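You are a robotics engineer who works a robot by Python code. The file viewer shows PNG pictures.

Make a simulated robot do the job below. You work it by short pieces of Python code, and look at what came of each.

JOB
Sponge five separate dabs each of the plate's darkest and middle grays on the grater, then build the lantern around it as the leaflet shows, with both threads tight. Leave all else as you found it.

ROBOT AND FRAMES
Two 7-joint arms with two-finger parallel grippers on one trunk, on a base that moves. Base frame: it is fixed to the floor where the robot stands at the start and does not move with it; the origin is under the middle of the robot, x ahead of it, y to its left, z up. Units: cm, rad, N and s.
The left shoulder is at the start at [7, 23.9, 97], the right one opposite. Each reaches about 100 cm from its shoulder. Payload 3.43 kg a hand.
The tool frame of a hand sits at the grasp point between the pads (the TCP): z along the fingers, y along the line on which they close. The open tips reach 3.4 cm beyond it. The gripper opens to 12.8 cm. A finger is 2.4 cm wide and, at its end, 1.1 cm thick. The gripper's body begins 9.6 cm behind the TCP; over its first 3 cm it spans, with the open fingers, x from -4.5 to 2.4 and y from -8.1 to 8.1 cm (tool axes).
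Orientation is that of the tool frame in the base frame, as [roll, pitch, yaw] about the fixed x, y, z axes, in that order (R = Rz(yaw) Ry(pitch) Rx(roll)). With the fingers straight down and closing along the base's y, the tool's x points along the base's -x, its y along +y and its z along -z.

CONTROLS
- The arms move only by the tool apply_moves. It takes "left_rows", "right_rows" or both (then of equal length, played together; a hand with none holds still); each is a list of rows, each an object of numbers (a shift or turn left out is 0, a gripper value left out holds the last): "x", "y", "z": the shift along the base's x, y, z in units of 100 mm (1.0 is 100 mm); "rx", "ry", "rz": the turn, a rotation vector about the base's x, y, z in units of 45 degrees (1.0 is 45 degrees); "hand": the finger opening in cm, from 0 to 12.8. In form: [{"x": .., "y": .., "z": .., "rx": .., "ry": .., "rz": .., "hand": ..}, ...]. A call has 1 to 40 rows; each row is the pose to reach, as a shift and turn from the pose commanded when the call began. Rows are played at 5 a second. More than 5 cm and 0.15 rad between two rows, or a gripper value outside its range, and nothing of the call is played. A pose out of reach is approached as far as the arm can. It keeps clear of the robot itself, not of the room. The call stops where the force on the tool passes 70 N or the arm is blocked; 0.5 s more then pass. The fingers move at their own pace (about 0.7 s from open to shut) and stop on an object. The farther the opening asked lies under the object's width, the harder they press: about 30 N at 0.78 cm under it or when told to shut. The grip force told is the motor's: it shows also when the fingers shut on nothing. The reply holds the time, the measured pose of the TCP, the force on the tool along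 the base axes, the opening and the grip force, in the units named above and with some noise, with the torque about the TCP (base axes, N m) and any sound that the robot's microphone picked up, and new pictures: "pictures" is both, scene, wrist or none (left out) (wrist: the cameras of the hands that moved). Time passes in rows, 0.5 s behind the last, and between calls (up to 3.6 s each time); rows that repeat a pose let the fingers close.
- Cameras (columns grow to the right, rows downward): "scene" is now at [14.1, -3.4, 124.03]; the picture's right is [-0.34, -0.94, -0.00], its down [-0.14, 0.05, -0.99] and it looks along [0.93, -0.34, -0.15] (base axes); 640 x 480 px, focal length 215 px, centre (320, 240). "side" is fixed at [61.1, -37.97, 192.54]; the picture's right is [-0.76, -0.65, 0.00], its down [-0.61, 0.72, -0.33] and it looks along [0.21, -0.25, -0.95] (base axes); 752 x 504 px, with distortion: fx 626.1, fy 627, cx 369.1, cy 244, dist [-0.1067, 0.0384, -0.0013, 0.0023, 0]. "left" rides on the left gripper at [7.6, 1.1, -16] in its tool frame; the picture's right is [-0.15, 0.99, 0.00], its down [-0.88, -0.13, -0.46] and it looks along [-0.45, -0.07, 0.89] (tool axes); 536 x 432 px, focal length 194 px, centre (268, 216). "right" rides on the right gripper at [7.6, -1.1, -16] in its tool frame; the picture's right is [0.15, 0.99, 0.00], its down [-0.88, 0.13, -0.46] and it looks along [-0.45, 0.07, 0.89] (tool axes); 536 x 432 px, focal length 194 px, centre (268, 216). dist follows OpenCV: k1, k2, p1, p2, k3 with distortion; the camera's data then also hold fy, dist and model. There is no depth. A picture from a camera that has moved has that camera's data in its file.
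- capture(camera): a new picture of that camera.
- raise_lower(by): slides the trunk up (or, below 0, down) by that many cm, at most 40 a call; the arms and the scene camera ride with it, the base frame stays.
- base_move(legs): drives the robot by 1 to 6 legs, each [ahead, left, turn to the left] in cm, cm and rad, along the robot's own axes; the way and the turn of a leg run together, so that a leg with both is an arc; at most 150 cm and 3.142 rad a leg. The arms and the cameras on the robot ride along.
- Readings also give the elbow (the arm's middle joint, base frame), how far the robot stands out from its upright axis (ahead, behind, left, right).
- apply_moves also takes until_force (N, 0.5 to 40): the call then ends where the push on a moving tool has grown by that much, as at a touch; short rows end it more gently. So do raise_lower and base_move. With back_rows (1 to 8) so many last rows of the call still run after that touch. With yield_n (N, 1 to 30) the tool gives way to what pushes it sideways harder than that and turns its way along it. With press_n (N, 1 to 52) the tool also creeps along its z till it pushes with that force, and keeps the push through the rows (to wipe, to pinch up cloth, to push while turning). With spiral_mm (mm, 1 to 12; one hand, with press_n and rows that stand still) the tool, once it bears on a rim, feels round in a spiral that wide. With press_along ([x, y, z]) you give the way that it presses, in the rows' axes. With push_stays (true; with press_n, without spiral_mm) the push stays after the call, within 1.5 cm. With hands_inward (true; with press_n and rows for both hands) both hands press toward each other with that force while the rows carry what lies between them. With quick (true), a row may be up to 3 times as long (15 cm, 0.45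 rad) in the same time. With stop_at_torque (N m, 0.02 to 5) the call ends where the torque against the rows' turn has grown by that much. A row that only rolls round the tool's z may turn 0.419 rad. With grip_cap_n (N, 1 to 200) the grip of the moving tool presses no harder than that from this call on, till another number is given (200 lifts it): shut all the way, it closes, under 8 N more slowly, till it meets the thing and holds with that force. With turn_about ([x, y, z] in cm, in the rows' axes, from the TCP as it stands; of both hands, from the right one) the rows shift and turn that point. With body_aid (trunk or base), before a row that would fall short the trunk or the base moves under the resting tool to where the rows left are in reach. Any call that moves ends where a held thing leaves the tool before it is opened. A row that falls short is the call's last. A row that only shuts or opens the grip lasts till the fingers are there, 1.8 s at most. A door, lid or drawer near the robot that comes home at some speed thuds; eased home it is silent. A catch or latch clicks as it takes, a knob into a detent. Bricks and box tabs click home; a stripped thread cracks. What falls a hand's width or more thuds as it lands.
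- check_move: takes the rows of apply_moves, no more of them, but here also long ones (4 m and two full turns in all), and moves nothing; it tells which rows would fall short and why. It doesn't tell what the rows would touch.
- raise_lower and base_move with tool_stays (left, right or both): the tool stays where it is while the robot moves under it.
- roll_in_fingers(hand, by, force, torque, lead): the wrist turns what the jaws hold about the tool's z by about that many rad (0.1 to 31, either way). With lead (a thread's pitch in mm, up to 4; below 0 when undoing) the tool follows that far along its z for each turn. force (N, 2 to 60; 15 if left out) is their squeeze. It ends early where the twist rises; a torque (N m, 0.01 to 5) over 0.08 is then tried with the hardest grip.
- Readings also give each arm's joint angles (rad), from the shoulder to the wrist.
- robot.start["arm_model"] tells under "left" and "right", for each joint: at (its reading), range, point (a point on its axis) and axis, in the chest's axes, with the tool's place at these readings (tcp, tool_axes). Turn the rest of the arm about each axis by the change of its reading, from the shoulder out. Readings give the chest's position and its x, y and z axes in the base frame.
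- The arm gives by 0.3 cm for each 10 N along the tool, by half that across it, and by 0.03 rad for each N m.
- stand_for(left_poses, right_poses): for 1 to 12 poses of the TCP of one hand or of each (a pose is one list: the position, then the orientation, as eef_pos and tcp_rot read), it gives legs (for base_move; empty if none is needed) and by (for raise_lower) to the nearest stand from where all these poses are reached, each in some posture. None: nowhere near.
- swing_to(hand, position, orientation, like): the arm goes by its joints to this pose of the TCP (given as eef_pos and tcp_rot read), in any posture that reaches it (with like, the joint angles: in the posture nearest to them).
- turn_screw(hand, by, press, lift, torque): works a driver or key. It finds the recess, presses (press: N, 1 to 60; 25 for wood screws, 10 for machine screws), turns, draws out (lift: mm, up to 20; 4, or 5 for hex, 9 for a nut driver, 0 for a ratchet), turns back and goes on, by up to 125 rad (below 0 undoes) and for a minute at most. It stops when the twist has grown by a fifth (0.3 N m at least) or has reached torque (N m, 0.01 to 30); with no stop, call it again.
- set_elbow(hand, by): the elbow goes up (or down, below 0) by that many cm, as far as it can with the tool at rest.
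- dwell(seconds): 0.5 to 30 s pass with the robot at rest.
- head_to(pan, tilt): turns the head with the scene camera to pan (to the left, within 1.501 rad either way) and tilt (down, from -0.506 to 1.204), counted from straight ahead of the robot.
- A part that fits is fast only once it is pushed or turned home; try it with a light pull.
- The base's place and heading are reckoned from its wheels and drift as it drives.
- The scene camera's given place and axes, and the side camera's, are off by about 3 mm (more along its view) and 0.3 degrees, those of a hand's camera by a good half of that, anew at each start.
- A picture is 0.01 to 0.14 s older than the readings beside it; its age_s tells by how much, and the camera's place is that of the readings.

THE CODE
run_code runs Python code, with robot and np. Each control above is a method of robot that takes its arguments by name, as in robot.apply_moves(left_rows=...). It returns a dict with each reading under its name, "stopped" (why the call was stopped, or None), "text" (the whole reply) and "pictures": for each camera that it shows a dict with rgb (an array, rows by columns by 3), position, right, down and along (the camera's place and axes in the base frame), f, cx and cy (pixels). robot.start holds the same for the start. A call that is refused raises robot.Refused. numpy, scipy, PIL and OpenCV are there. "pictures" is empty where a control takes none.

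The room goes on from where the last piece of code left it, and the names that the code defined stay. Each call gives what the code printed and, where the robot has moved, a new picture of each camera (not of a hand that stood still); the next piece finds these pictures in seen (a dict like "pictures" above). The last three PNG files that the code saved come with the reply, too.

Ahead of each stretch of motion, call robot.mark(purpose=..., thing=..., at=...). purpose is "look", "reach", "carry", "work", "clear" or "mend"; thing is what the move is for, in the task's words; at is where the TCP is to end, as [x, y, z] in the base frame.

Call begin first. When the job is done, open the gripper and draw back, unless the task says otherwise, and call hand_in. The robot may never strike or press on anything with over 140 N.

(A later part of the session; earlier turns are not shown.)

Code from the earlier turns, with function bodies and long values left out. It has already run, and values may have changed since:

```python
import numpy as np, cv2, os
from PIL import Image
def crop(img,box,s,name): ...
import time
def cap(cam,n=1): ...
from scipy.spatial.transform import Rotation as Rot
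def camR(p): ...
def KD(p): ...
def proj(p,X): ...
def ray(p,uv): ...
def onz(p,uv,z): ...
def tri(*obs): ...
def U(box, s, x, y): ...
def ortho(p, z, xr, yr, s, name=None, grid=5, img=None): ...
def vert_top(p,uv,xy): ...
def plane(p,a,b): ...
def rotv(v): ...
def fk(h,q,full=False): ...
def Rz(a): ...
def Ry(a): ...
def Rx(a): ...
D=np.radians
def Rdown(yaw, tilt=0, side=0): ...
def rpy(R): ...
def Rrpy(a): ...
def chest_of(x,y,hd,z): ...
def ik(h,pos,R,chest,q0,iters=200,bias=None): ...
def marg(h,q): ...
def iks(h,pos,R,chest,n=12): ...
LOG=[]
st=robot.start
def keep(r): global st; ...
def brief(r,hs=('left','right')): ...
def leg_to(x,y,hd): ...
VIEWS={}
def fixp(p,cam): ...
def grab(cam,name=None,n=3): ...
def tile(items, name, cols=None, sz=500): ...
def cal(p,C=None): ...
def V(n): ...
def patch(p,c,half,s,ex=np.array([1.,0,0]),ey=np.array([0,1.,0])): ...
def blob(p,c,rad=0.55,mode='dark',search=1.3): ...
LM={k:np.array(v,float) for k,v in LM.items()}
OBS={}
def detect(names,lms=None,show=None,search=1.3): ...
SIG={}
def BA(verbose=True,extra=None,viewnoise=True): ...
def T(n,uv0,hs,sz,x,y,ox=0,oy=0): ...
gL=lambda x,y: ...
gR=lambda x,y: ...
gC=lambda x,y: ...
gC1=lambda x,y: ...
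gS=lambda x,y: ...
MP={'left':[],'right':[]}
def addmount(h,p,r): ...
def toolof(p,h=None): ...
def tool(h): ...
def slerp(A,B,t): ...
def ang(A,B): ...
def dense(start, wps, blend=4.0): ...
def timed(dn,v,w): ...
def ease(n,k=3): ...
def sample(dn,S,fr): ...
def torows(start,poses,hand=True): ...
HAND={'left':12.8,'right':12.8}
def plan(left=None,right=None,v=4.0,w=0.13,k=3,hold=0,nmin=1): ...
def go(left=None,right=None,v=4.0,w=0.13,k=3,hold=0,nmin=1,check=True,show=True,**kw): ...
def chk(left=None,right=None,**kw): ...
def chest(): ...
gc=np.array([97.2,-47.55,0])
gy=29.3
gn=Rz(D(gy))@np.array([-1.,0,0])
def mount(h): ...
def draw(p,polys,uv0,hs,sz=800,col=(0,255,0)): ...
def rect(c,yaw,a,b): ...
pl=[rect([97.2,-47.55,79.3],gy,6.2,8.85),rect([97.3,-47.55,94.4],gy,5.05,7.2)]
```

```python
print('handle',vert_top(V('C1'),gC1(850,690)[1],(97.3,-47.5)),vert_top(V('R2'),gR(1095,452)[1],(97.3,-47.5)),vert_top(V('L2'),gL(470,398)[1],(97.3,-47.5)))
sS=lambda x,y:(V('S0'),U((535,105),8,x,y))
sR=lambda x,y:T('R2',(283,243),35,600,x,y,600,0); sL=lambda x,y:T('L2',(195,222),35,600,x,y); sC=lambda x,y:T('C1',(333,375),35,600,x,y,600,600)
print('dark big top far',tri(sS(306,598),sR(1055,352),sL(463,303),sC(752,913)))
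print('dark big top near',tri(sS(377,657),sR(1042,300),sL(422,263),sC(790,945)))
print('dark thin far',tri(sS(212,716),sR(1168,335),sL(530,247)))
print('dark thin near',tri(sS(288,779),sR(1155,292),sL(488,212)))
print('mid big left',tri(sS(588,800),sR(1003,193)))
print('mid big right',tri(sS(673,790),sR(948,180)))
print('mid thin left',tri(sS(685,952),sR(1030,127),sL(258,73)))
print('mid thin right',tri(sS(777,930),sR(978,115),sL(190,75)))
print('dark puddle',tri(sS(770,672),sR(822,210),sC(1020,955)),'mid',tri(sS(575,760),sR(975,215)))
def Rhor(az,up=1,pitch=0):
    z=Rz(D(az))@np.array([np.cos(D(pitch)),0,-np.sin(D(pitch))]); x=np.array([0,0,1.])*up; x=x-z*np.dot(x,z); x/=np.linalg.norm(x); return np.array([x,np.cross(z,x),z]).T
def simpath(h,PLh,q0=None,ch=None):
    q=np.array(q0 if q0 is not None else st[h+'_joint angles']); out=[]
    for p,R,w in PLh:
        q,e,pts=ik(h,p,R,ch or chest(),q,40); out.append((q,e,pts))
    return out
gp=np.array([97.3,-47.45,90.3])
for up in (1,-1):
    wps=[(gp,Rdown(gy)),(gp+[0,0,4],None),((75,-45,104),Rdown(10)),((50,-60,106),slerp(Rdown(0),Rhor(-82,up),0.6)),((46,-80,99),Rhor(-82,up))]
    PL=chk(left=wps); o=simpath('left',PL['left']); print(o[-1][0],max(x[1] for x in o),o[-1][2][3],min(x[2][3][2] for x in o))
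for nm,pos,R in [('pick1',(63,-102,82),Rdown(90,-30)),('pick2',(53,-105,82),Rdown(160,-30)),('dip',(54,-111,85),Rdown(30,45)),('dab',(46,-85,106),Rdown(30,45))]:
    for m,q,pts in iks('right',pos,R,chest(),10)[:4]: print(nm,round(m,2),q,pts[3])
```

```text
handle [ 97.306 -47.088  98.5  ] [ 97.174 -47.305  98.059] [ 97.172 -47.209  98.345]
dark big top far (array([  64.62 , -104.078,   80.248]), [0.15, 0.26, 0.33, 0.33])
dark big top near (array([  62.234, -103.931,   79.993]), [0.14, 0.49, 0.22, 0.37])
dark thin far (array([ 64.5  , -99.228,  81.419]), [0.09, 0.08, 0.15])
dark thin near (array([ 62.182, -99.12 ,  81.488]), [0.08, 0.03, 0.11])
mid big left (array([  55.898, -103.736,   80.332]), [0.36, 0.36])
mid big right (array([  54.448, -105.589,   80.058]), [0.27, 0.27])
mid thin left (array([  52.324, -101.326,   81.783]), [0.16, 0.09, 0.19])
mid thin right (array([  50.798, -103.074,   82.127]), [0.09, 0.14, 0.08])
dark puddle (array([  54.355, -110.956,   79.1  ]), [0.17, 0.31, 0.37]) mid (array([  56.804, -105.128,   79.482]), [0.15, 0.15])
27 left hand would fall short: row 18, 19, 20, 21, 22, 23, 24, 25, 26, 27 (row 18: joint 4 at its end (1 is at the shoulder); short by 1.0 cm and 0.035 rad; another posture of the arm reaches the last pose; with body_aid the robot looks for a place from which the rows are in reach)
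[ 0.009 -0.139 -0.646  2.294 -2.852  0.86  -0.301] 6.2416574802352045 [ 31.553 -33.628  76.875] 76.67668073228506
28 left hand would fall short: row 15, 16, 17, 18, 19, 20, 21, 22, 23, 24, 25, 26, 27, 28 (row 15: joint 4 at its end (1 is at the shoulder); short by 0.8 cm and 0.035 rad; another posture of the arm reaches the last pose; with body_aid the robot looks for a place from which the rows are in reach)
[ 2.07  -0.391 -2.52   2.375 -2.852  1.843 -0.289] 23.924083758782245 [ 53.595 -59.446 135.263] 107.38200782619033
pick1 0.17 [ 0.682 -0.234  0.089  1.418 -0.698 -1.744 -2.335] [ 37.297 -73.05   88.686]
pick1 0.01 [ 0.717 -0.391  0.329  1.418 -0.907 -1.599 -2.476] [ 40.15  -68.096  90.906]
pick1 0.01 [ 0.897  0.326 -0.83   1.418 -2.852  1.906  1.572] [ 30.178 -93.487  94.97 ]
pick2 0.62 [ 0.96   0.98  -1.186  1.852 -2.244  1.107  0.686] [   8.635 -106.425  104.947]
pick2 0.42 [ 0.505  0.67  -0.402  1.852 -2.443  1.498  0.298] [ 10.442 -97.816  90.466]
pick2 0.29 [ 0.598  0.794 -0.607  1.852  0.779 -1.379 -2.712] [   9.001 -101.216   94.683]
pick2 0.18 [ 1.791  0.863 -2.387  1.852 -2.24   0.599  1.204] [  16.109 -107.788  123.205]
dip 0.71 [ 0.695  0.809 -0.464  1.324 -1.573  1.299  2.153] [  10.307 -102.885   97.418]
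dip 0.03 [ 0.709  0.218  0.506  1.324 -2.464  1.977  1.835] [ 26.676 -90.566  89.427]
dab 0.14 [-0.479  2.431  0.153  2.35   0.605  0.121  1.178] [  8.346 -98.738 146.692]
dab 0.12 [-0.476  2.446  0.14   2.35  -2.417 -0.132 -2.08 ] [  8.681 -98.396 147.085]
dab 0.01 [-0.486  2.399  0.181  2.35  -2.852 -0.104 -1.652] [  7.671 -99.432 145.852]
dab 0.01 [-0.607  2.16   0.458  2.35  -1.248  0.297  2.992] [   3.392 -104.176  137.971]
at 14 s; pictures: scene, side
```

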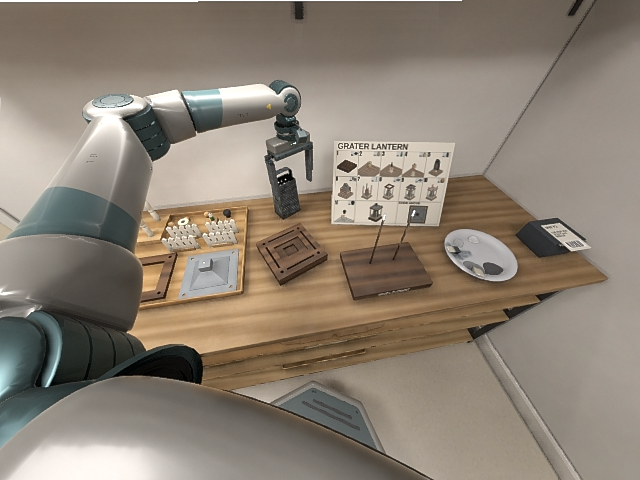

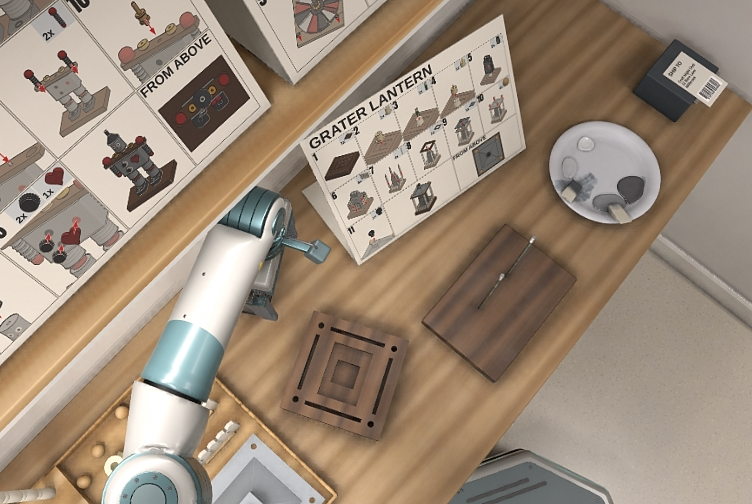

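```python
def chk_long(h,wps,n=38):
    p,R=tool(h); s=(p,R,HAND[h]); dn=dense(s,wps); S=timed(dn,4,0.13); PLh=sample(dn,S,np.linspace(0,1,n+1)[1:])
    return robot.check_move(**{h+'_rows':torows(s,PLh,False)})['text'],PLh
hp=np.array([55,-88,112.]); haz=-75
def rollz(R,a): return R@Rz(D(a))
Rside=rollz(Rhor(haz,1),90); print(Rside[:,0])
if Rside[0,0]>0: Rside=rollz(Rhor(haz,1),-90)
for up in (1,-1):
    wps=[(gp,Rdown(gy)),(gp+[0,0,4],None),((82,-48,104),Rdown(15)),((70,-64,116),slerp(slerp(Rdown(15),Rside,0.7),Rhor(haz,up),0.3)),(hp,Rhor(haz,up))]
    t,PLh=chk_long('left',wps); print(up,t)
    t,PLh=chk_long('left',wps+[(hp,Rside),(hp,Rhor(haz,-up))]); print(up,'then flip',t)
for up in (1,-1):
    for m,q,pts in iks('left',hp,Rhor(haz,up),chest(),20)[:5]: print(up,round(m,2),q,pts[3])
```

```text
[-0.966 -0.259  0.   ]
1 left hand would fall short: row 36, 37, 38 (row 36: the arm would meet the robot's body; short by 0.6 cm and 0.017 rad; another posture of the arm reaches the last pose; with body_aid the robot looks for a place from which the rows are in reach)
1 then flip left hand would fall short: row 19, 20, 21, 22, 23, 24, 25, 26, 27, 28, 29, 30, 31, 32, 33, 34, 35, 36, 37, 38 (row 19: the arm would meet the robot's body; short by 0.9 cm and 0.035 rad; another posture of the arm reaches the last pose; with body_aid the robot looks for a place from which the rows are in reach)
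-1 left hand would fall short: row 33, 34, 35, 36, 37, 38 (row 33: joint 5 at its end (1 is at the shoulder); short by 1.3 cm and 0.052 rad; another posture of the arm reaches the last pose; with body_aid the robot looks for a place from which the rows are in reach)
-1 then flip left hand would fall short: row 17, 18, 19, 20, 21, 22, 23, 24, 25, 26, 27, 28, 29, 30, 31, 32, 33, 34, 35, 36, 37, 38 (row 17: joint 5 at its end (1 is at the shoulder); short by 0.7 cm and 0.035 rad; another posture of the arm reaches the last pose; with body_aid the robot looks for a place from which the rows are in reach)
1 0.38 [ 1.531  0.241 -1.74   2.133 -0.185 -1.159 -1.431] [ 72.831 -41.808 116.731]
1 0.1 [ 2.211 -0.181 -2.47   2.133 -0.174 -1.355 -0.398] [ 57.755 -52.122 141.895]
1 0.02 [ 0.398 -0.368 -0.52   2.133  0.142 -1.107  2.98 ] [ 39.351 -49.173  83.798]
1 0.01 [ 0.384 -0.391 -0.503  2.133  0.147 -1.111  2.944] [ 38.36  -49.582  83.92 ]
-1 0.38 [ 0.785  0.064 -0.951  2.133 -0.01  -1.056  0.649] [ 60.072 -42.117  89.96 ]
-1 0.38 [ 1.537  0.24  -1.746  2.133 -0.186 -1.16   1.719] [ 72.83  -41.839 116.96 ]
-1 0.38 [ 1.815  0.148 -2.041  2.133 -0.207 -1.23   2.094] [ 70.532 -44.658 127.909]
-1 0.38 [ 1.716  0.192 -1.935  2.133 -0.202 -1.204  1.957] [ 71.845 -43.455 123.998]
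-1 0.36 [ 0.655 -0.044 -0.811  2.133  0.039 -1.059  0.411] [ 54.5   -43.701  86.509]
at 14 s; pictures: scene, side
```

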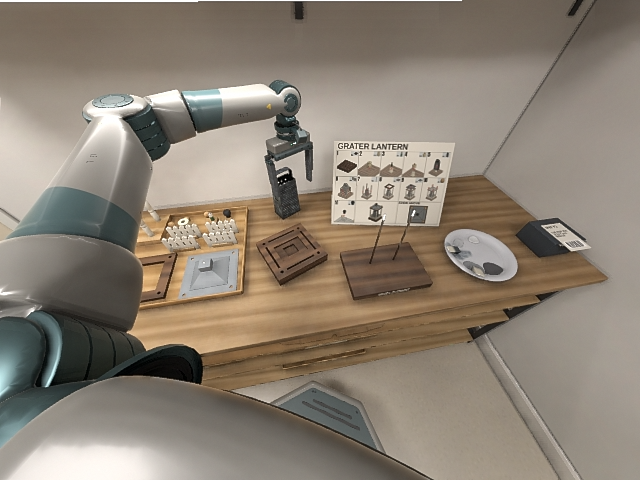

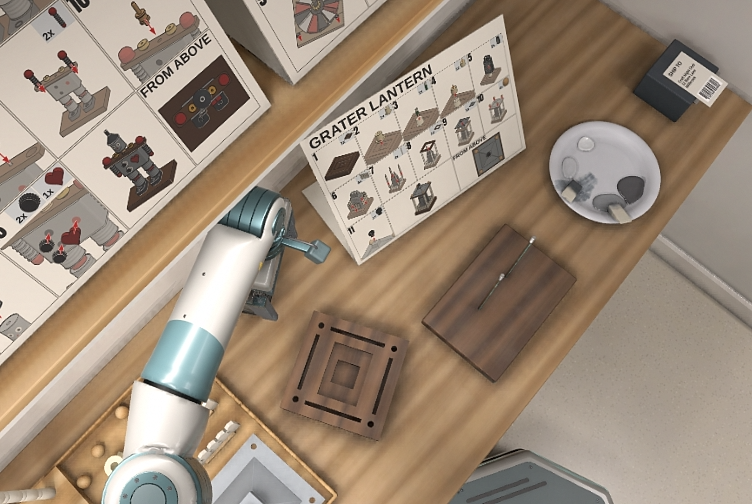

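```python
def Rsd(az,pitch):
    R=rollz(Rhor(az,1,pitch),90)
    return R if R[0,0]<0 else rollz(Rhor(az,1,pitch),-90)
t0=time.time()
for hp in [(56,-90,108),(60,-90,110),(64,-88,114),(52,-88,104)]:
    for haz,pt in [(-70,35),(-90,25),(-90,40),(-105,25)]:
        res=[]
        for up in (1,-1):
            Rf=Rhor(haz,up,pt); Rm=Rsd(haz,pt+15)
            wps=[(gp+[0,0,4],Rdown(gy)),((84,-50,104),Rdown(15)),((74,-68,119),slerp(Rm,Rf,0.3)),(np.array(hp,float),Rf)]
            t,_=chk_long('left',wps,20); res.append('ok' if 'every' in t else t[t.find('('):t.find(';')]+t[t.find(';'):][:22])
        print(hp,haz,pt,res)
print(time.time()-t0)
```

```text
(56, -90, 108) -70 35 ['ok', 'ok']
(56, -90, 108) -90 25 ['ok', 'ok']
(56, -90, 108) -90 40 ['ok', 'ok']
(56, -90, 108) -105 25 ['ok', 'ok']
(60, -90, 110) -70 35 ['ok', 'ok']
(60, -90, 110) -90 25 ['ok', 'ok']
(60, -90, 110) -90 40 ['ok', 'ok']
(60, -90, 110) -105 25 ['ok', 'ok']
(64, -88, 114) -70 35 ['ok', 'ok']
(64, -88, 114) -90 25 ['ok', 'ok']
(64, -88, 114) -90 40 ['ok', 'ok']
(64, -88, 114) -105 25 ['ok', '(row 20: joint 7 at its end (1 is at the shoulder); short by 2.1 cm and ']
(52, -88, 104) -70 35 ['ok', 'ok']
(52, -88, 104) -90 25 ['ok', 'ok']
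(52, -88, 104) -90 40 ['ok', 'ok']
(52, -88, 104) -105 25 ['ok', 'ok']
28.593925952911377
at 14 s; pictures: scene, side
```

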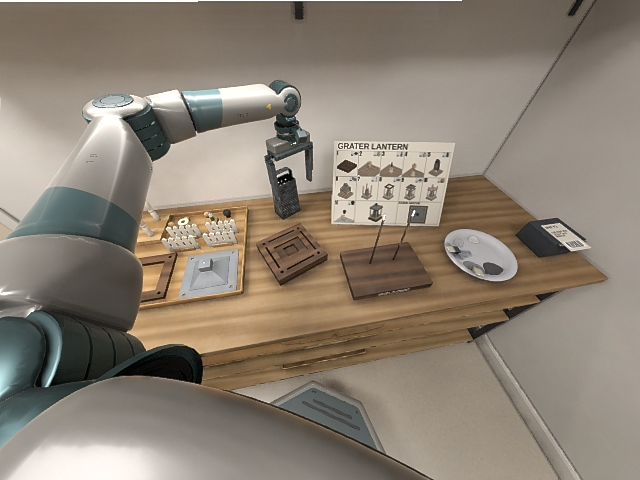

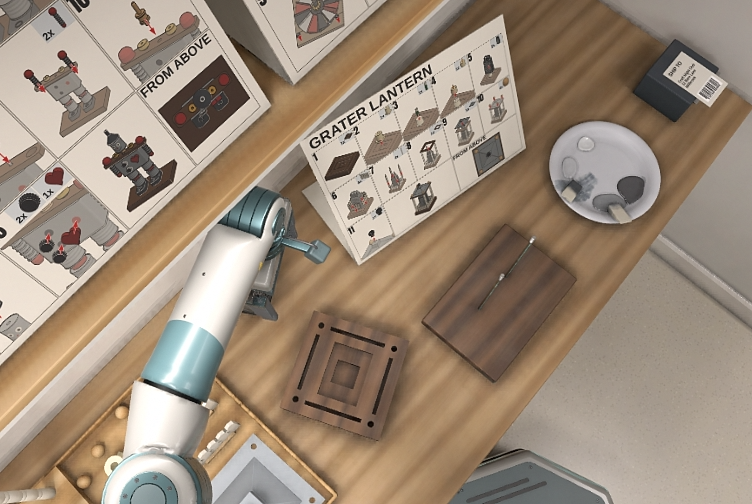

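```python
def grip(h,w,n=4,**kw):
    r=keep(robot.apply_moves(**{h+'_rows':[{'hand':float(w)}]*n},**kw)); HAND[h]=w; brief(r,[h]); return r
r=go(left=[(gp+gn*1.5+[0,0,3],Rdown(gy),11.5,2),(gp,Rdown(gy),11)],v=2.5)
grab('left','L4')
r=grip('left',0,2)
grab('left','L5')
def swiv(h,pts):
    S,E,W=pts[1],pts[3],pts[5]; n=(W-S)/np.linalg.norm(W-S); d=np.array([0,0,-1.]); u=d-n*np.dot(d,n); u/=np.linalg.norm(u); v=np.cross(n,u); e=E-S
    return np.degrees(np.arctan2(e@v,e@u))*(1 if h=='left' else -1)
def postures(h,pos,R,ch=None,n=40):
    out=iks(h,pos,R,ch or chest(),n); out=[o for o in out if o[0]>0.08]
    out.sort(key=lambda o:(o[1][5]>0,swiv(h,o[2])))
    return out
for nm,pos,R in [('pick1 up',(63.3,-101,83),Rdown(90,-25)),('pick1 dn',(63.3,-101,83),Rdown(-90,25)),('pick2 up',(53,-103,83),Rdown(146,-25)),('pick2 dn',(53,-103,83),Rdown(-34,25)),('dip dn',(54,-111,85),Rdown(20,45)),('dip up',(54,-111,85),Rdown(200,-45))]:
    o=postures('right',pos,R)
    for m,q,pts in o[::max(1,len(o)//6)]: print(nm,round(m,2),q,pts[3],round(swiv('right',pts)))
```

```text
rows 7
t 16.0 stopped: None
  left [ 97.28 -47.51  90.45] [ 3.136  0.004 -2.629] F [-0.4, 0.0, 0.0] M [-0.01, 0.02, -0.03] w 10.98 g 0.0 
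     q [1.571, 0.731, -1.71, 1.162, -1.52, 1.443, -1.642] elb [75.59, -21.35, 118.57]
  extra {"left joints allow a turn about the tool's z of": [1.222, -4.712]}
t 17.0 stopped: None
  left [ 97.3  -47.49  90.44] [ 3.139  0.    -2.63 ] F [-0.5, 0.4, -0.1] M [-0.01, -0.05, -0.01] w 8.1 g 30.0 
     q [1.569, 0.731, -1.709, 1.161, -1.518, 1.443, -1.646] elb [76.04, -21.46, 118.07]
  extra {"left joints allow a turn about the tool's z of": [1.222, -4.712], 'left_mean force': [-0.22, 0.11, 0.32], 'right_mean force': [-0.53, -0.07, -0.11]}
pick1 up 0.11 [ 0.716 -0.127 -0.048  1.413 -0.481 -1.896 -2.23 ] [ 36.425 -77.294  89.141] -4
pick1 up 0.09 [ 0.931  0.334 -0.828  1.413  0.404 -1.922 -1.551] [ 30.641 -94.152  96.192] 48
pick1 up 0.19 [ 1.071  0.424 -1.108  1.414  0.651 -1.821 -1.372] [ 30.315 -97.71  101.072] 64
pick1 up 0.22 [ 1.114  0.442 -1.186  1.413  0.712 -1.788 -1.329] [ 30.361 -98.451 102.516] 68
pick1 up 0.39 [ 1.31   0.48  -1.531  1.414  0.951 -1.622 -1.176] [  31.156 -100.473  109.003] 86
pick1 up 0.28 [ 1.722  0.346 -2.284  1.414  1.417 -1.155 -0.986] [ 36.022 -97.97  123.14 ] 127
pick1 up 0.17 [ 0.719 -0.232  0.103  1.414  2.5    1.826  0.796] [ 38.196 -73.739  89.747] -14
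pick1 up 0.48 [ 1.414  0.475 -1.711  1.414 -2.077  1.523  2.027] [  31.93  -100.769  112.45 ] 95
pick1 up 0.5 [ 1.429  0.473 -1.737  1.414 -2.062  1.509  2.036] [  32.061 -100.768  112.946] 97
pick1 up 0.6 [ 1.523  0.452 -1.903  1.414 -1.962  1.411  2.082] [  33.017 -100.498  116.102] 105
pick1 dn 0.17 [ 0.719 -0.233  0.104  1.414 -0.643 -1.825  0.795] [ 38.207 -73.711  89.751] -14
pick1 dn 0.17 [ 0.718 -0.218  0.082  1.414 -0.62  -1.837  0.811] [ 37.943 -74.215  89.618] -13
pick1 dn 0.56 [ 1.489  0.461 -1.842  1.414  1.143 -1.447  2.066] [  32.646 -100.647  114.939] 102
pick1 dn 0.08 [ 0.926  0.33  -0.818  1.414 -2.748  1.925 -1.559] [ 30.669 -93.983  96.012] 48
pick1 dn 0.49 [ 1.426  0.473 -1.731  1.414 -2.066  1.512 -1.108] [  32.028 -100.769  112.819] 96
pick1 dn 0.12 [ 1.794  0.276 -2.445  1.414 -1.612  1.034 -0.972] [ 37.636 -95.989 125.852] 136
pick2 up 0.1 [ 0.606 -0.305  0.538  1.886 -0.374 -1.853  2.548] [ 35.652 -70.12   86.632] -32
pick2 up 0.11 [ 0.601 -0.295  0.525  1.886 -0.363 -1.858  2.561] [ 35.367 -70.355  86.421] -31
pick2 up 0.08 [ 0.51  -0.088  0.285  1.886 -0.124 -1.926  2.848] [ 29.246 -76.05   83.257] -13
pick2 up 0.41 [ 0.666  0.727 -0.656  1.886  0.701 -1.601 -2.418] [  12.578 -100.768   94.477] 56
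pick2 up 0.63 [ 1.45   0.923 -1.815  1.886  0.966 -1.076 -1.942] [  14.412 -108.097  114.894] 101
pick2 up 0.1 [ 0.607 -0.306  0.539  1.886  2.767  1.853 -0.595] [ 35.681 -70.093  86.654] -32
pick2 up 0.12 [ 0.488  0.39  -0.193  1.886 -2.746  1.843  0.329] [ 17.612 -90.642  85.364] 26
pick2 up 0.56 [ 0.934  0.884 -1.089  1.886 -2.299  1.391  0.94 ] [  11.911 -105.417  102.816] 75
pick2 dn 0.28 [ 0.556  0.58  -0.42   1.886  0.573 -1.727  0.552] [ 14.341 -96.422  89.582] 42
pick2 dn 0.35 [ 0.614  0.669 -0.554  1.886  0.651 -1.655  0.656] [ 13.167 -99.085  92.357] 50
pick2 dn 0.63 [ 0.969  0.895 -1.14   1.886  0.854 -1.367  0.96 ] [  11.964 -105.768  103.716] 77
pick2 dn 0.63 [ 1.032  0.911 -1.231  1.886  0.874 -1.327  0.995] [  12.117 -106.325  105.299] 81
pick2 dn 0.09 [ 0.608 -0.308  0.542  1.886  2.764  1.852  2.544] [ 35.747 -70.028  86.702] -32
pick2 dn 0.29 [ 0.56   0.588 -0.431  1.886 -2.561  1.722 -2.58 ] [ 14.227 -96.654  89.799] 43
pick2 dn 0.12 [ 1.862  0.747 -2.446  1.887 -2.14   0.737 -1.658] [  20.381 -106.314  126.112] 127
dip dn 0.1 [ 0.651  0.183  0.519  1.453  0.645 -1.91  -1.158] [ 26.14  -88.524  87.509] -10
dip dn 0.81 [ 0.615  0.827 -0.418  1.454  1.456 -1.194 -0.761] [   8.193 -102.305   96.314] 55
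dip dn 1.06 [ 0.826  0.997 -0.882  1.454  1.706 -0.927 -0.764] [   6.335 -105.851  103.431] 76
dip dn 1.06 [ 0.85   1.008 -0.925  1.454  1.727 -0.906 -0.768] [   6.297 -106.074  104.02 ] 77
dip dn 0.61 [ 0.718  0.935 -0.673  1.454 -1.542  1.036  2.388] [   6.787 -104.54   100.39 ] 67
dip dn 0.67 [ 1.046  1.06  -1.249  1.454 -1.254  0.769  2.33 ] [   6.451 -107.386  108.139] 88
dip dn 0.75 [ 1.262  1.077 -1.585  1.454 -1.071  0.648  2.249] [   7.244 -108.232  112.01 ] 99
dip dn 0.69 [ 1.449  1.062 -1.873  1.454 -0.873  0.554  2.136] [   8.407 -108.644  115.258] 107
dip dn 0.47 [ 1.586  1.032 -2.095  1.454 -0.669  0.489  2.001] [   9.677 -108.756  117.823] 115
dip up 0.62 [ 1.431  1.065 -1.845  1.454  2.246 -0.563  2.15 ] [   8.272 -108.615  114.932] 107
dip up 0.2 [ 0.598  0.293  0.364  1.454 -2.322  1.809 -1.039] [ 22.111 -90.822  87.158] 1
dip up 0.36 [ 0.553  0.451  0.154  1.454 -2.113  1.645 -0.915] [ 16.965 -94.253  88.147] 17
dip up 1.06 [ 0.886  1.021 -0.987  1.454 -1.384  0.878 -0.774] [   6.274 -106.376  104.855] 80
dip up 1.06 [ 0.913  1.03  -1.033  1.454 -1.361  0.858 -0.779] [   6.273 -106.581  105.455] 81
dip up 0.86 [ 1.338  1.074 -1.701  1.454 -0.998  0.61  -0.931] [   7.659 -108.432  113.316] 102
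dip up 0.56 [ 1.534  1.046 -2.009  1.454 -0.755  0.513 -1.081] [   9.143 -108.736  116.822] 112
at 17 s; pictures: scene, left, side
```

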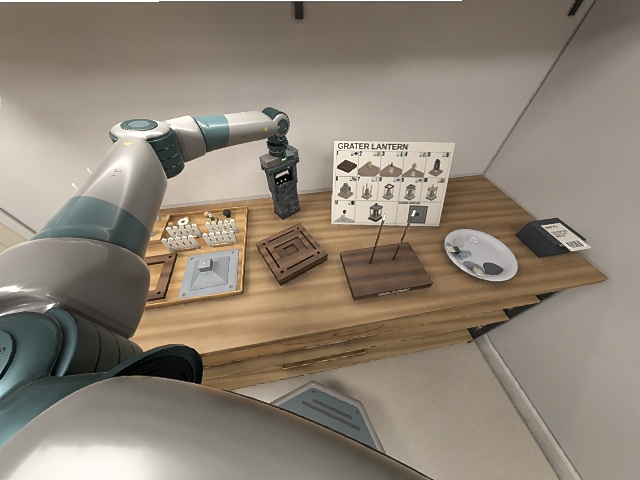

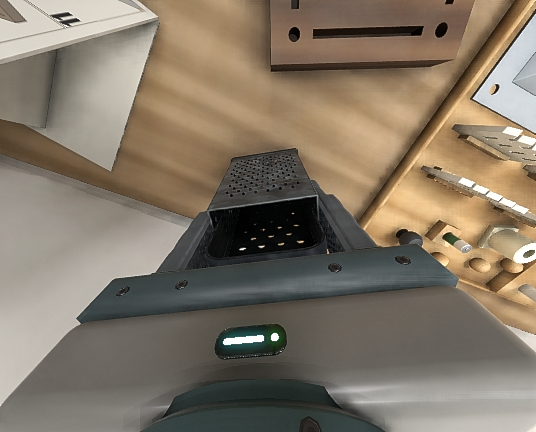

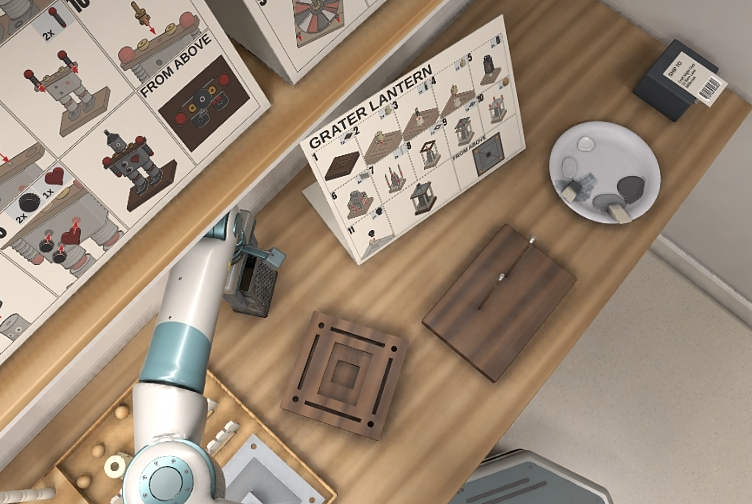

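```python
GRAB_L=tool('left'); print(GRAB_L)
pre=np.array([62.5,-99.5,93]); Rp=Rdown(90,-20)
q,e,pts=ik('right',pre,Rp,chest(),[1.4,0.48,-1.6,1.414,1.0,-1.6,-1.17]); print(q,e,pts[3])
q0=np.array(st['right_joint angles']); c,Rc=chest()
for t in np.linspace(0,1,11):
    p,R,pts,_=fk('right',q0+(q-q0)*t,True); print(round(t,1),'tcp',Rc@p+c,'wrist',Rc@pts[5]+c,'elb',Rc@pts[3]+c)
q_pre=q
```

```text
(array([ 97.21 , -47.515,  90.446]), array([[-0.873, -0.488, -0.002],
       [-0.488,  0.873,  0.003],
       [-0.   ,  0.004, -1.   ]]))
[ 1.473  0.526 -1.515  1.509  1.166 -1.71  -1.174] 2.4270049793518246e-05 [  30.438 -102.18   115.47 ]
0.0 tcp [  25.252 -100.876  124.822] wrist [  25.208 -100.852  148.423] elb [ -8.025 -94.902 146.475]
0.1 tcp [  21.394 -106.56   121.161] wrist [  19.296 -107.437  144.652] elb [-12.63  -97.266 140.083]
0.2 tcp [  19.289 -110.621  115.492] wrist [  15.75  -112.685  138.734] elb [-14.89  -99.607 132.922]
0.3 tcp [  19.637 -112.988  108.727] wrist [  15.317 -116.406  131.676] elb [ -14.638 -101.895  125.693]
0.4 tcp [  22.56  -113.701  101.925] wrist [  18.169 -118.396  124.633] elb [ -11.937 -104.023  119.097]
0.5 tcp [  27.671 -112.928   96.023] wrist [  23.91  -118.463  118.655] elb [  -7.07  -105.819  113.76 ]
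0.6 tcp [  34.261 -110.965   91.662] wrist [  31.688 -116.487  114.463] elb [  -0.503 -107.062  110.159]
0.7 tcp [  41.551 -108.224   89.15 ] wrist [  40.41  -112.485  112.335] elb [   7.172 -107.516  108.577]
0.8 tcp [  48.907 -105.165   88.551] wrist [  48.982 -106.667  112.104] elb [  15.303 -106.959  109.071]
0.9 tcp [  55.944 -102.187   89.835] wrist [ 56.522 -99.453 113.269] elb [  23.248 -105.215  111.485]
1.0 tcp [ 62.498 -99.499  93.006] wrist [ 62.501 -91.434 115.185] elb [  30.438 -102.18   115.47 ]
at 17 s; pictures: none, as the robot has not moved
```

```python
pre=np.array([62.5,-99.5,94]); q,e,pts=ik('right',pre,Rp,chest(),q_pre)
robot.mark(purpose='reach',thing='sponge for the darkest gray',at=[63.3,-101,83])
r=keep(robot.swing_to(hand='right',position=pre.tolist(),orientation=rpy(Rp).tolist(),like=q.tolist())); brief(r)
grab('right','R3'); addmount('right',VIEWS['R3'],r)
p=V('R3'); tile([(p,proj(p,[60,-105,80]),75)],'a.png',1,1200);
```

```text
t 23.1 stopped: None
  left [ 97.22 -47.53  90.41] [ 3.137  0.    -2.633] F [1.1, -0.9, 0.6] M [-0.02, -0.07, -0.03] w 8.1 g 30.6 
     q [1.573, 0.737, -1.709, 1.169, -1.518, 1.445, -1.641] elb [76.0, -21.03, 118.54]
  right [ 62.36 -99.4   94.04] [ 3.14  -0.351 -1.572] F [0.0, -1.6, -0.3] M [0.0, -0.04, 0.0] w 12.79 g 0.1 
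     q [1.475, 0.531, -1.477, 1.534, 1.161, -1.754, -1.169] elb [30.06, -102.53, 115.53]
at 23 s; pictures: scene, right, side, a.png
```

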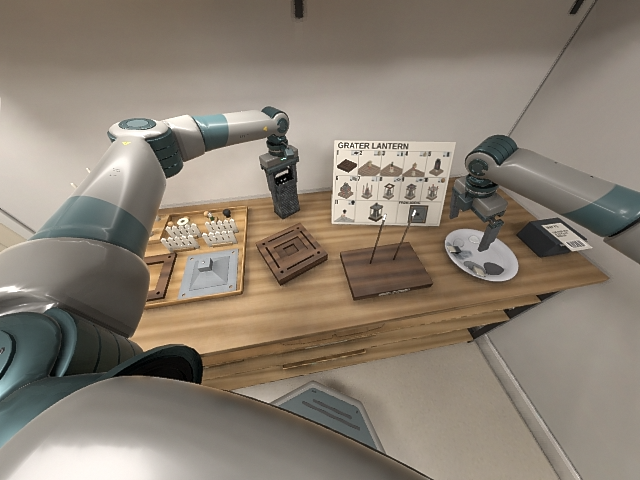

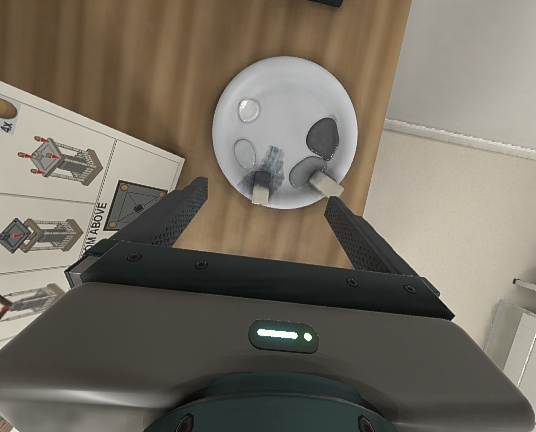

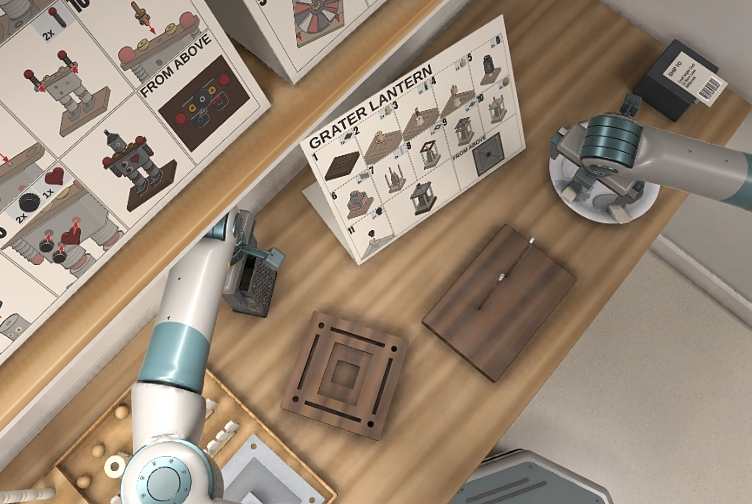

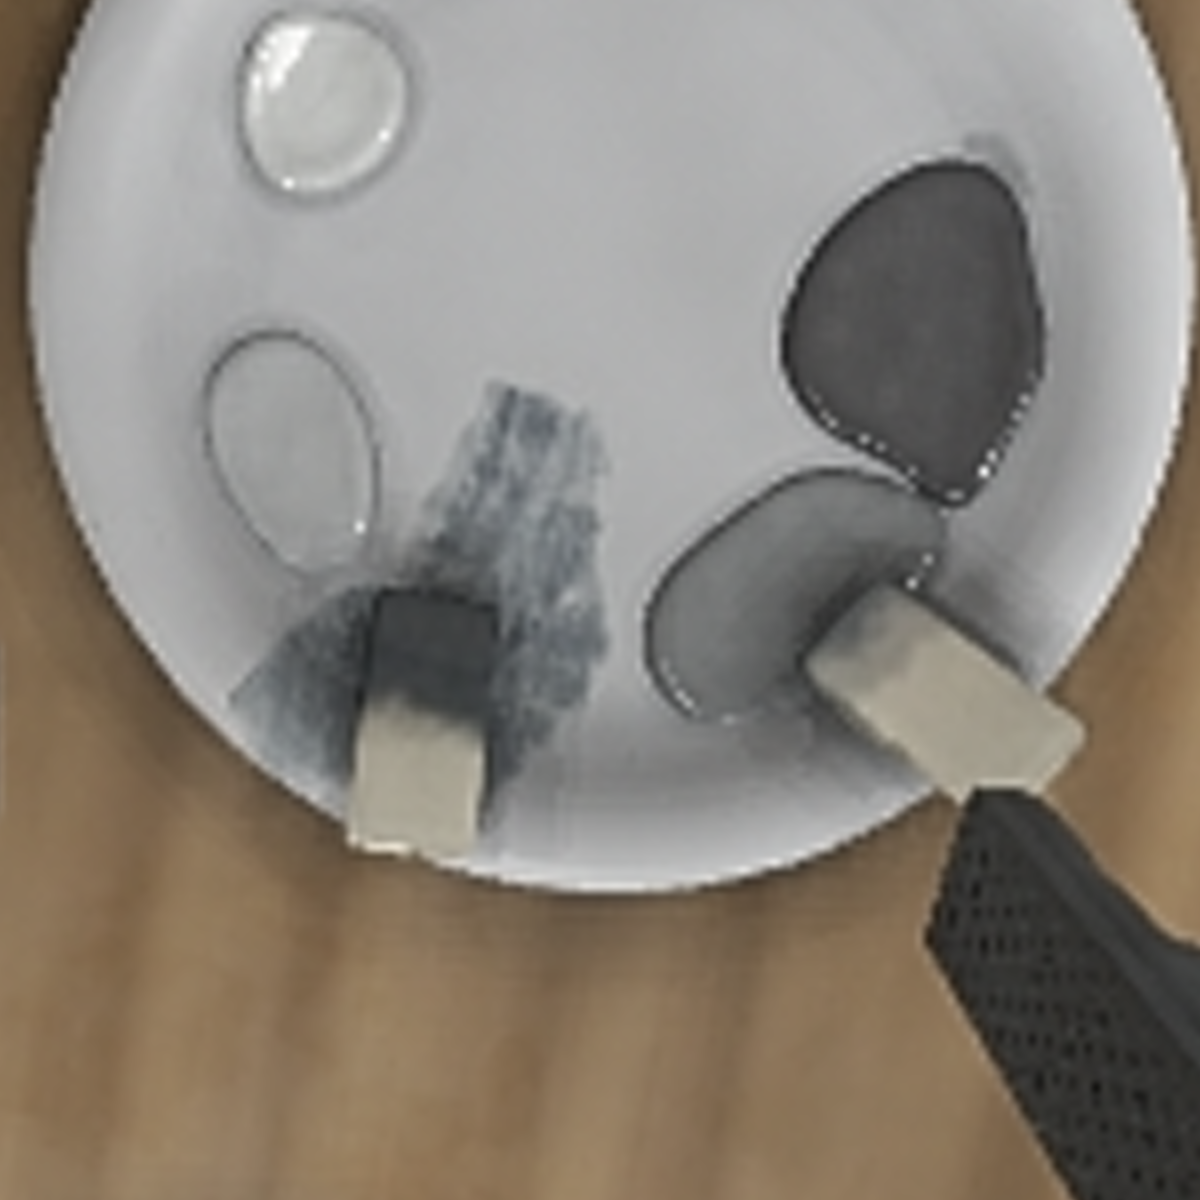

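```python
def tips(p,w,h=None):
    t,R=toolof(p,h); out=[]
    for s in (1,-1):
        out.append(np.array([t+R@np.array(v) for v in [(1.2,s*w/2,-3),(1.2,s*w/2,3.4),(-1.2,s*w/2,3.4),(-1.2,s*w/2,-3)]]))
        out.append(np.array([t+R@np.array(v) for v in [(1.2,s*w/2,3.4),(1.2,s*(w/2+1.1),3.4),(1.2,s*(w/2+1.1),1)]]))
    return out
ims=[]
for n,w in [('R3',12.8),('L3',12.82)]:
    pl=tips(VIEWS[n],w)
    ims.append(np.hstack([draw(V(n),pl,proj(V(n),pl[i][1:3].mean(0)),18,540) for i in (2,0)]))
Image.fromarray(np.vstack(ims)).save('a.png')
uvR3=proj(V('R3'),[60,-105,80]); s3=lambda x,y:T('R3',uvR3,75,1200,x,y)
for nm,obs in [('dark big far',[sS(306,598),sR(1055,352),sL(463,303),s3(375,592)]),('dark big near',[sS(377,657),sR(1042,300),sL(422,263),s3(500,603)]),
 ('dark thin far',[sS(212,716),sR(1168,335),sL(530,247),s3(348,848)]),('dark thin near',[sS(288,779),sR(1155,292),sL(488,212),s3(474,858)]),
 ('mid big left',[sS(588,800),sR(1003,193),s3(803,661)]),('mid big right',[sS(673,790),sR(948,180),s3(888,582)]),('mid thin right',[sS(777,930),sR(978,115),sL(190,75),s3(1090,735)]),('white',[sS(408,315),sL(368,447),sC(833,797),s3(324,103)])]:
    print(nm,tri(*obs))
tile([(V(n),proj(V(n),[63.3,-101.5,80.5]),hs) for n,hs in [('C0',14),('C1',12),('C2',12),('R2',14),('R1',12),('L2',16),('L1',14),('R0',14)]],'b.png',4,400)
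tile([(V(n),proj(V(n),[53.3,-103.4,80.5]),hs) for n,hs in [('C0',14),('C1',12),('C2',12),('R2',14),('R1',12),('S0',20),('L1',14),('R0',14)]],'c.png',4,400);
```

```text
dark big far (array([  64.623, -104.296,   79.785]), [0.16, 0.09, 0.34, 0.27])
dark big near (array([  62.199, -104.263,   79.434]), [0.14, 0.43, 0.33, 0.51])
dark thin far (array([ 64.468, -99.306,  81.354]), [0.04, 0.12, 0.19, 0.2])
dark thin near (array([ 62.122, -99.279,  81.37 ]), [0.1, 0.18, 0.2, 0.4])
mid big left (array([  55.869, -103.975,   80.244]), [0.26, 0.53, 0.39])
mid big right (array([  54.386, -105.794,   80.069]), [0.21, 0.43, 0.39])
mid thin right (array([  50.724, -103.208,   82.147]), [0.09, 0.24, 0.18, 0.42])
white (array([  66.932, -113.178,   79.572]), [0.25, 0.39, 0.21, 0.52])
at 23 s; pictures: a.png, b.png, c.png
```

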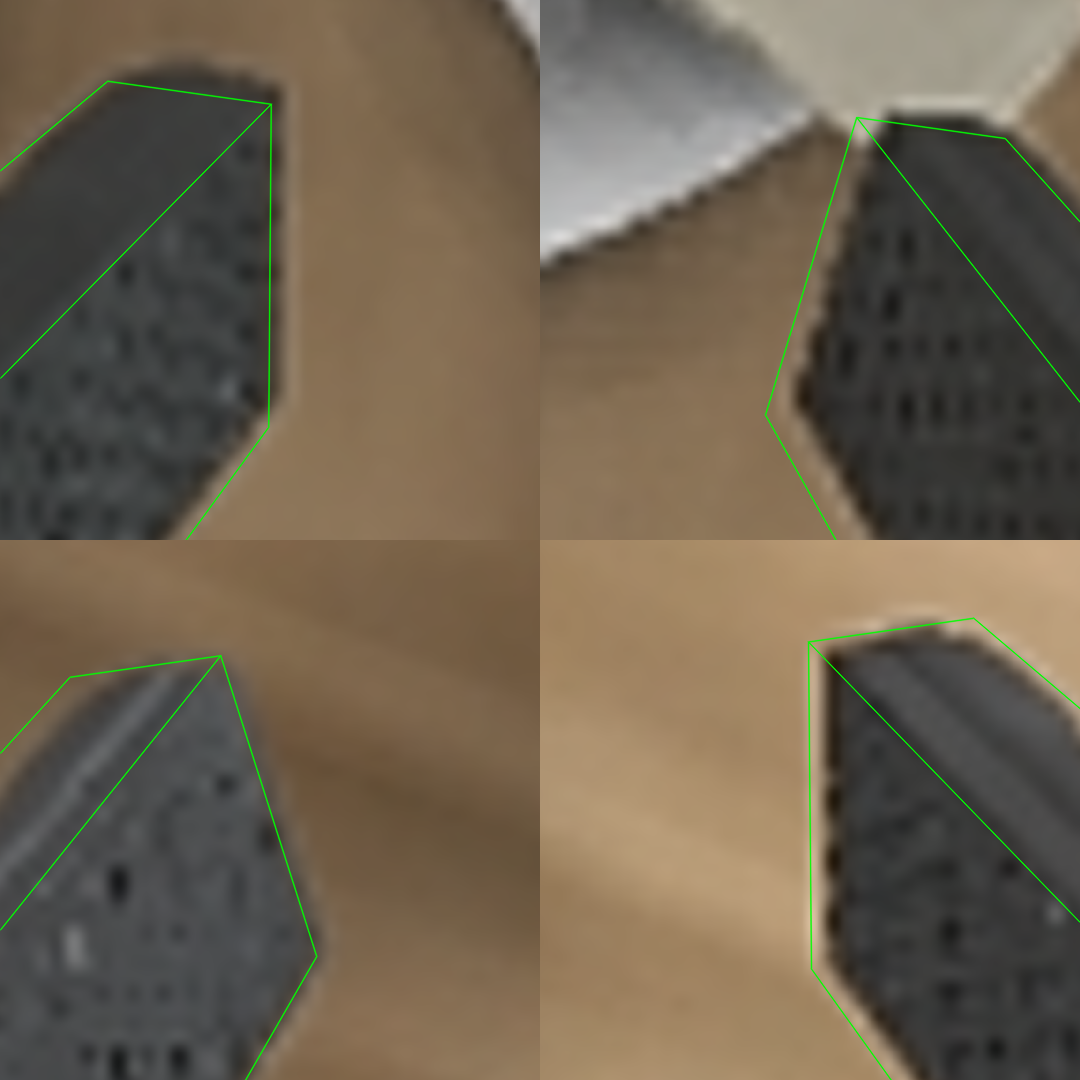

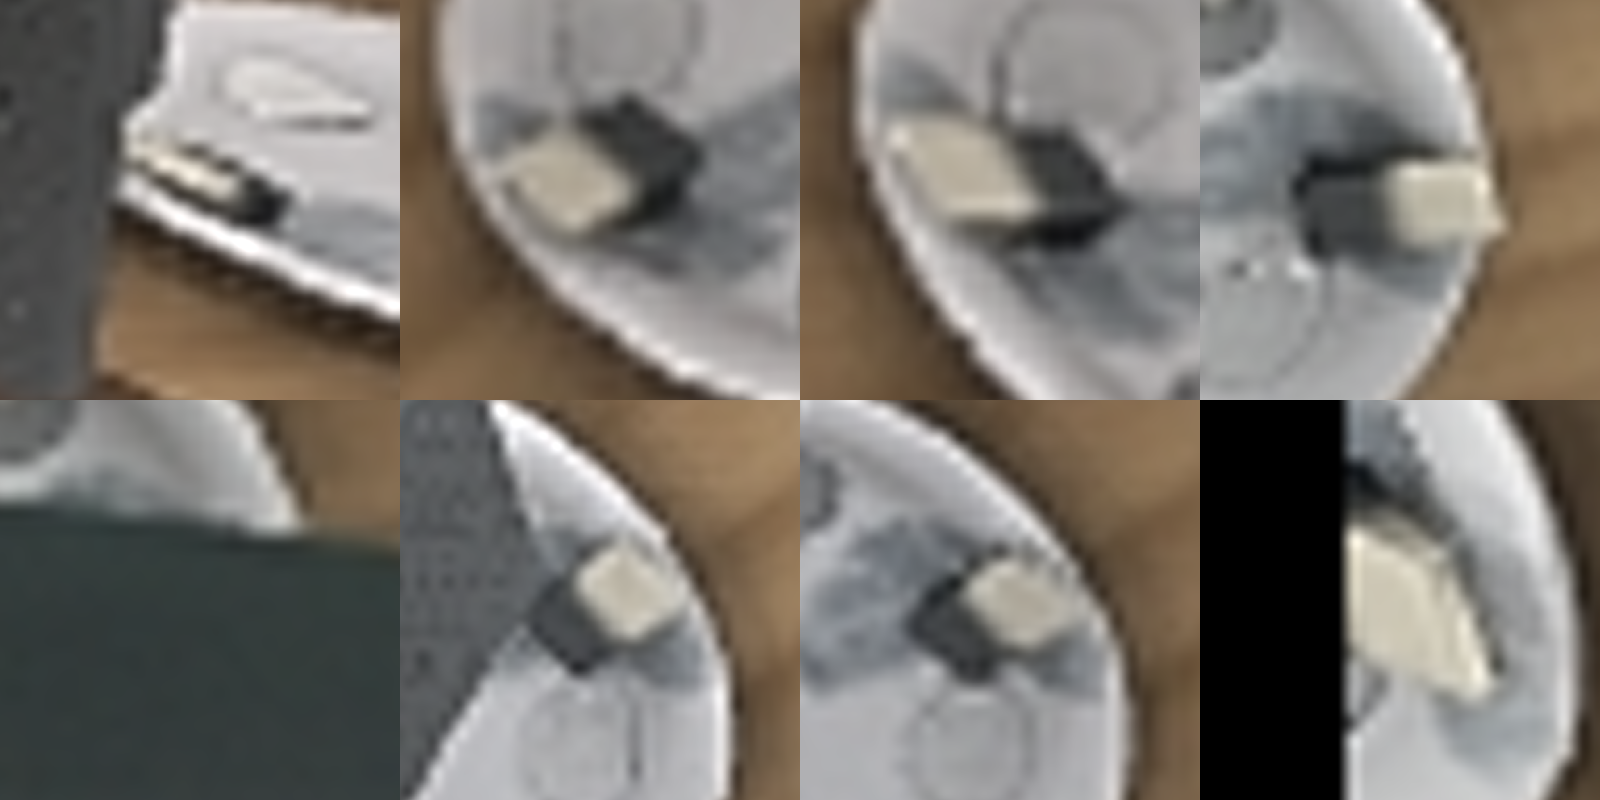

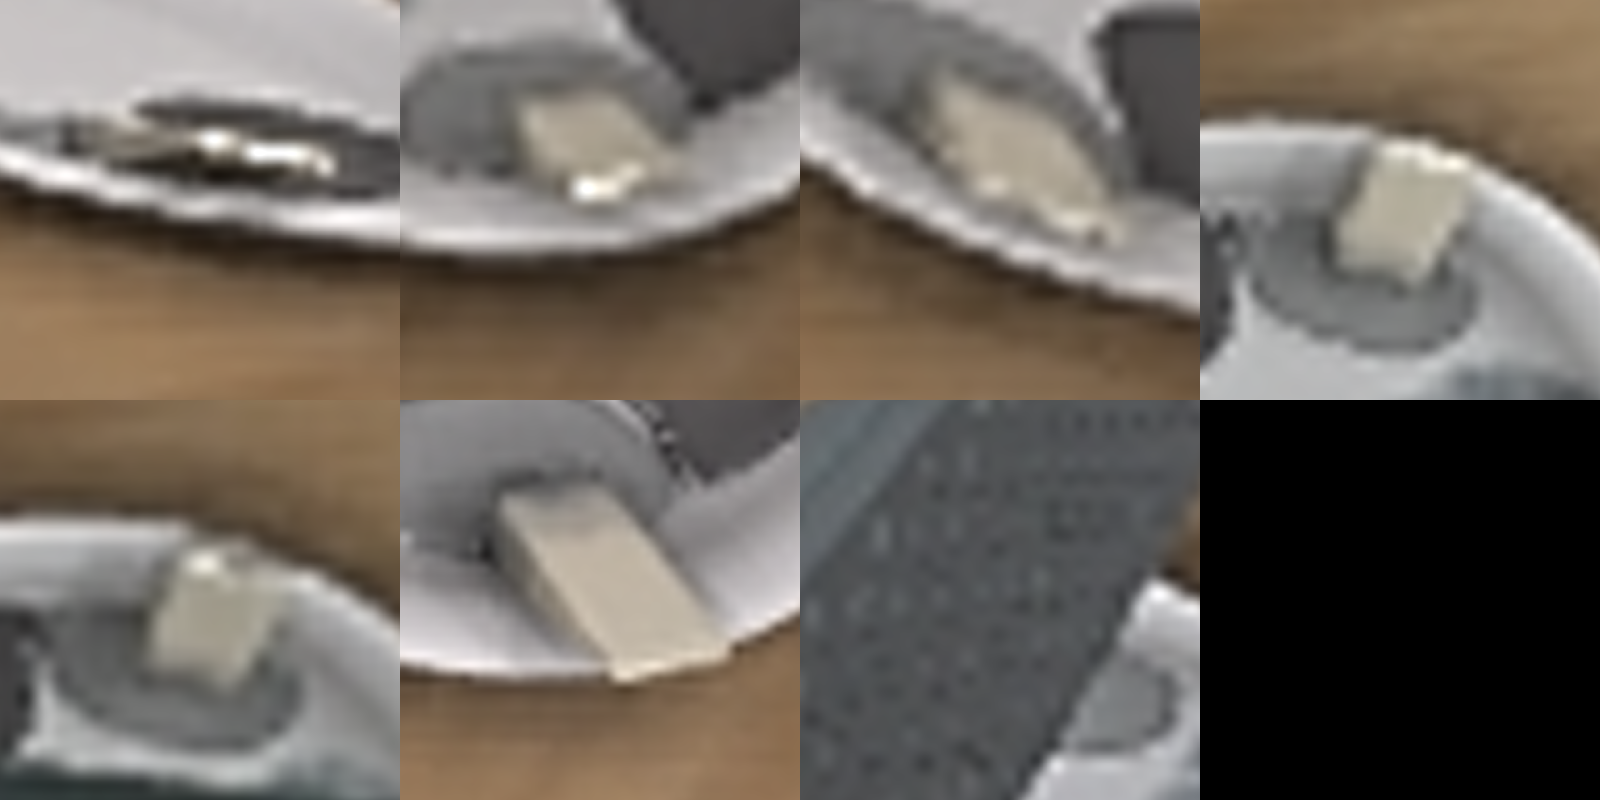

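```python
def addobs(k,obs,sig=0.5):
    LM[k]=tri(*[(V(n),uv) for n,uv in obs])[0]
    for n,uv in obs: OBS[(n,k)]=np.array(uv,float); SIG[(n,k)]=sig
def setobs(k,lst,sig=0.5):
    addobs(k,[(n,o[1]) for n,o in lst],sig)
setobs('s1',[('S0',sS(212,716)),('R2',sR(1168,335)),('L2',sL(530,247)),('R3',s3(348,848))],0.6)
setobs('s2',[('S0',sS(288,779)),('R2',sR(1155,292)),('L2',sL(488,212)),('R3',s3(474,858))],0.6)
setobs('s3',[('S0',sS(777,930)),('R2',sR(978,115)),('L2',sL(190,75)),('R3',s3(1090,735))],0.6)
setobs('white',[('S0',sS(408,313)),('L2',sL(368,447)),('C1',sC(833,797)),('R3',s3(324,103)),('C2',T('C2',(480,255),42,600,247,787,0,600))],0.35)
setobs('light',[('S0',sS(274,500)),('L2',sL(459,357)),('C1',sC(754,880)),('R3',s3(292,452)),('R2',sR(1015,393))],0.4)
setobs('pdark',[('S0',sS(768,680)),('C1',sC(1018,960)),('R3',s3(915,330)),('R2',sR(820,210))],0.7)
names=['S0','C0','C2','L2','L3','R2','R3','C1','L1']
pts={'leafBL':[85.8,-63.8,79.2],'leafBR':[75.9,-105,79.2],'wNL':[52.4,-62.5,81.3],'wNR':[52.1,-87.8,81.3],'wFR':[69.1,-87.8,81.3],'wFL':[69.4,-62.3,81.3]}
TC={}
its=[]
for k,X in pts.items():
    for n in names:
        p=V(n); uv=proj(p,X); TC[(n,k)]=uv; its.append((p,uv,8))
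im=tile(its,None,len(names),176).copy()
for i,k in enumerate(pts):
    for j,n in enumerate(names):
        cv2.putText(im,n+' '+k,(j*176+2,i*176+10),0,0.4,(255,255,0),1); cv2.circle(im,(j*176+88,i*176+88),2,(0,255,0),-1)
Image.fromarray(im).save('a.png')
```

```text
at 23 s; pictures: a.png
```

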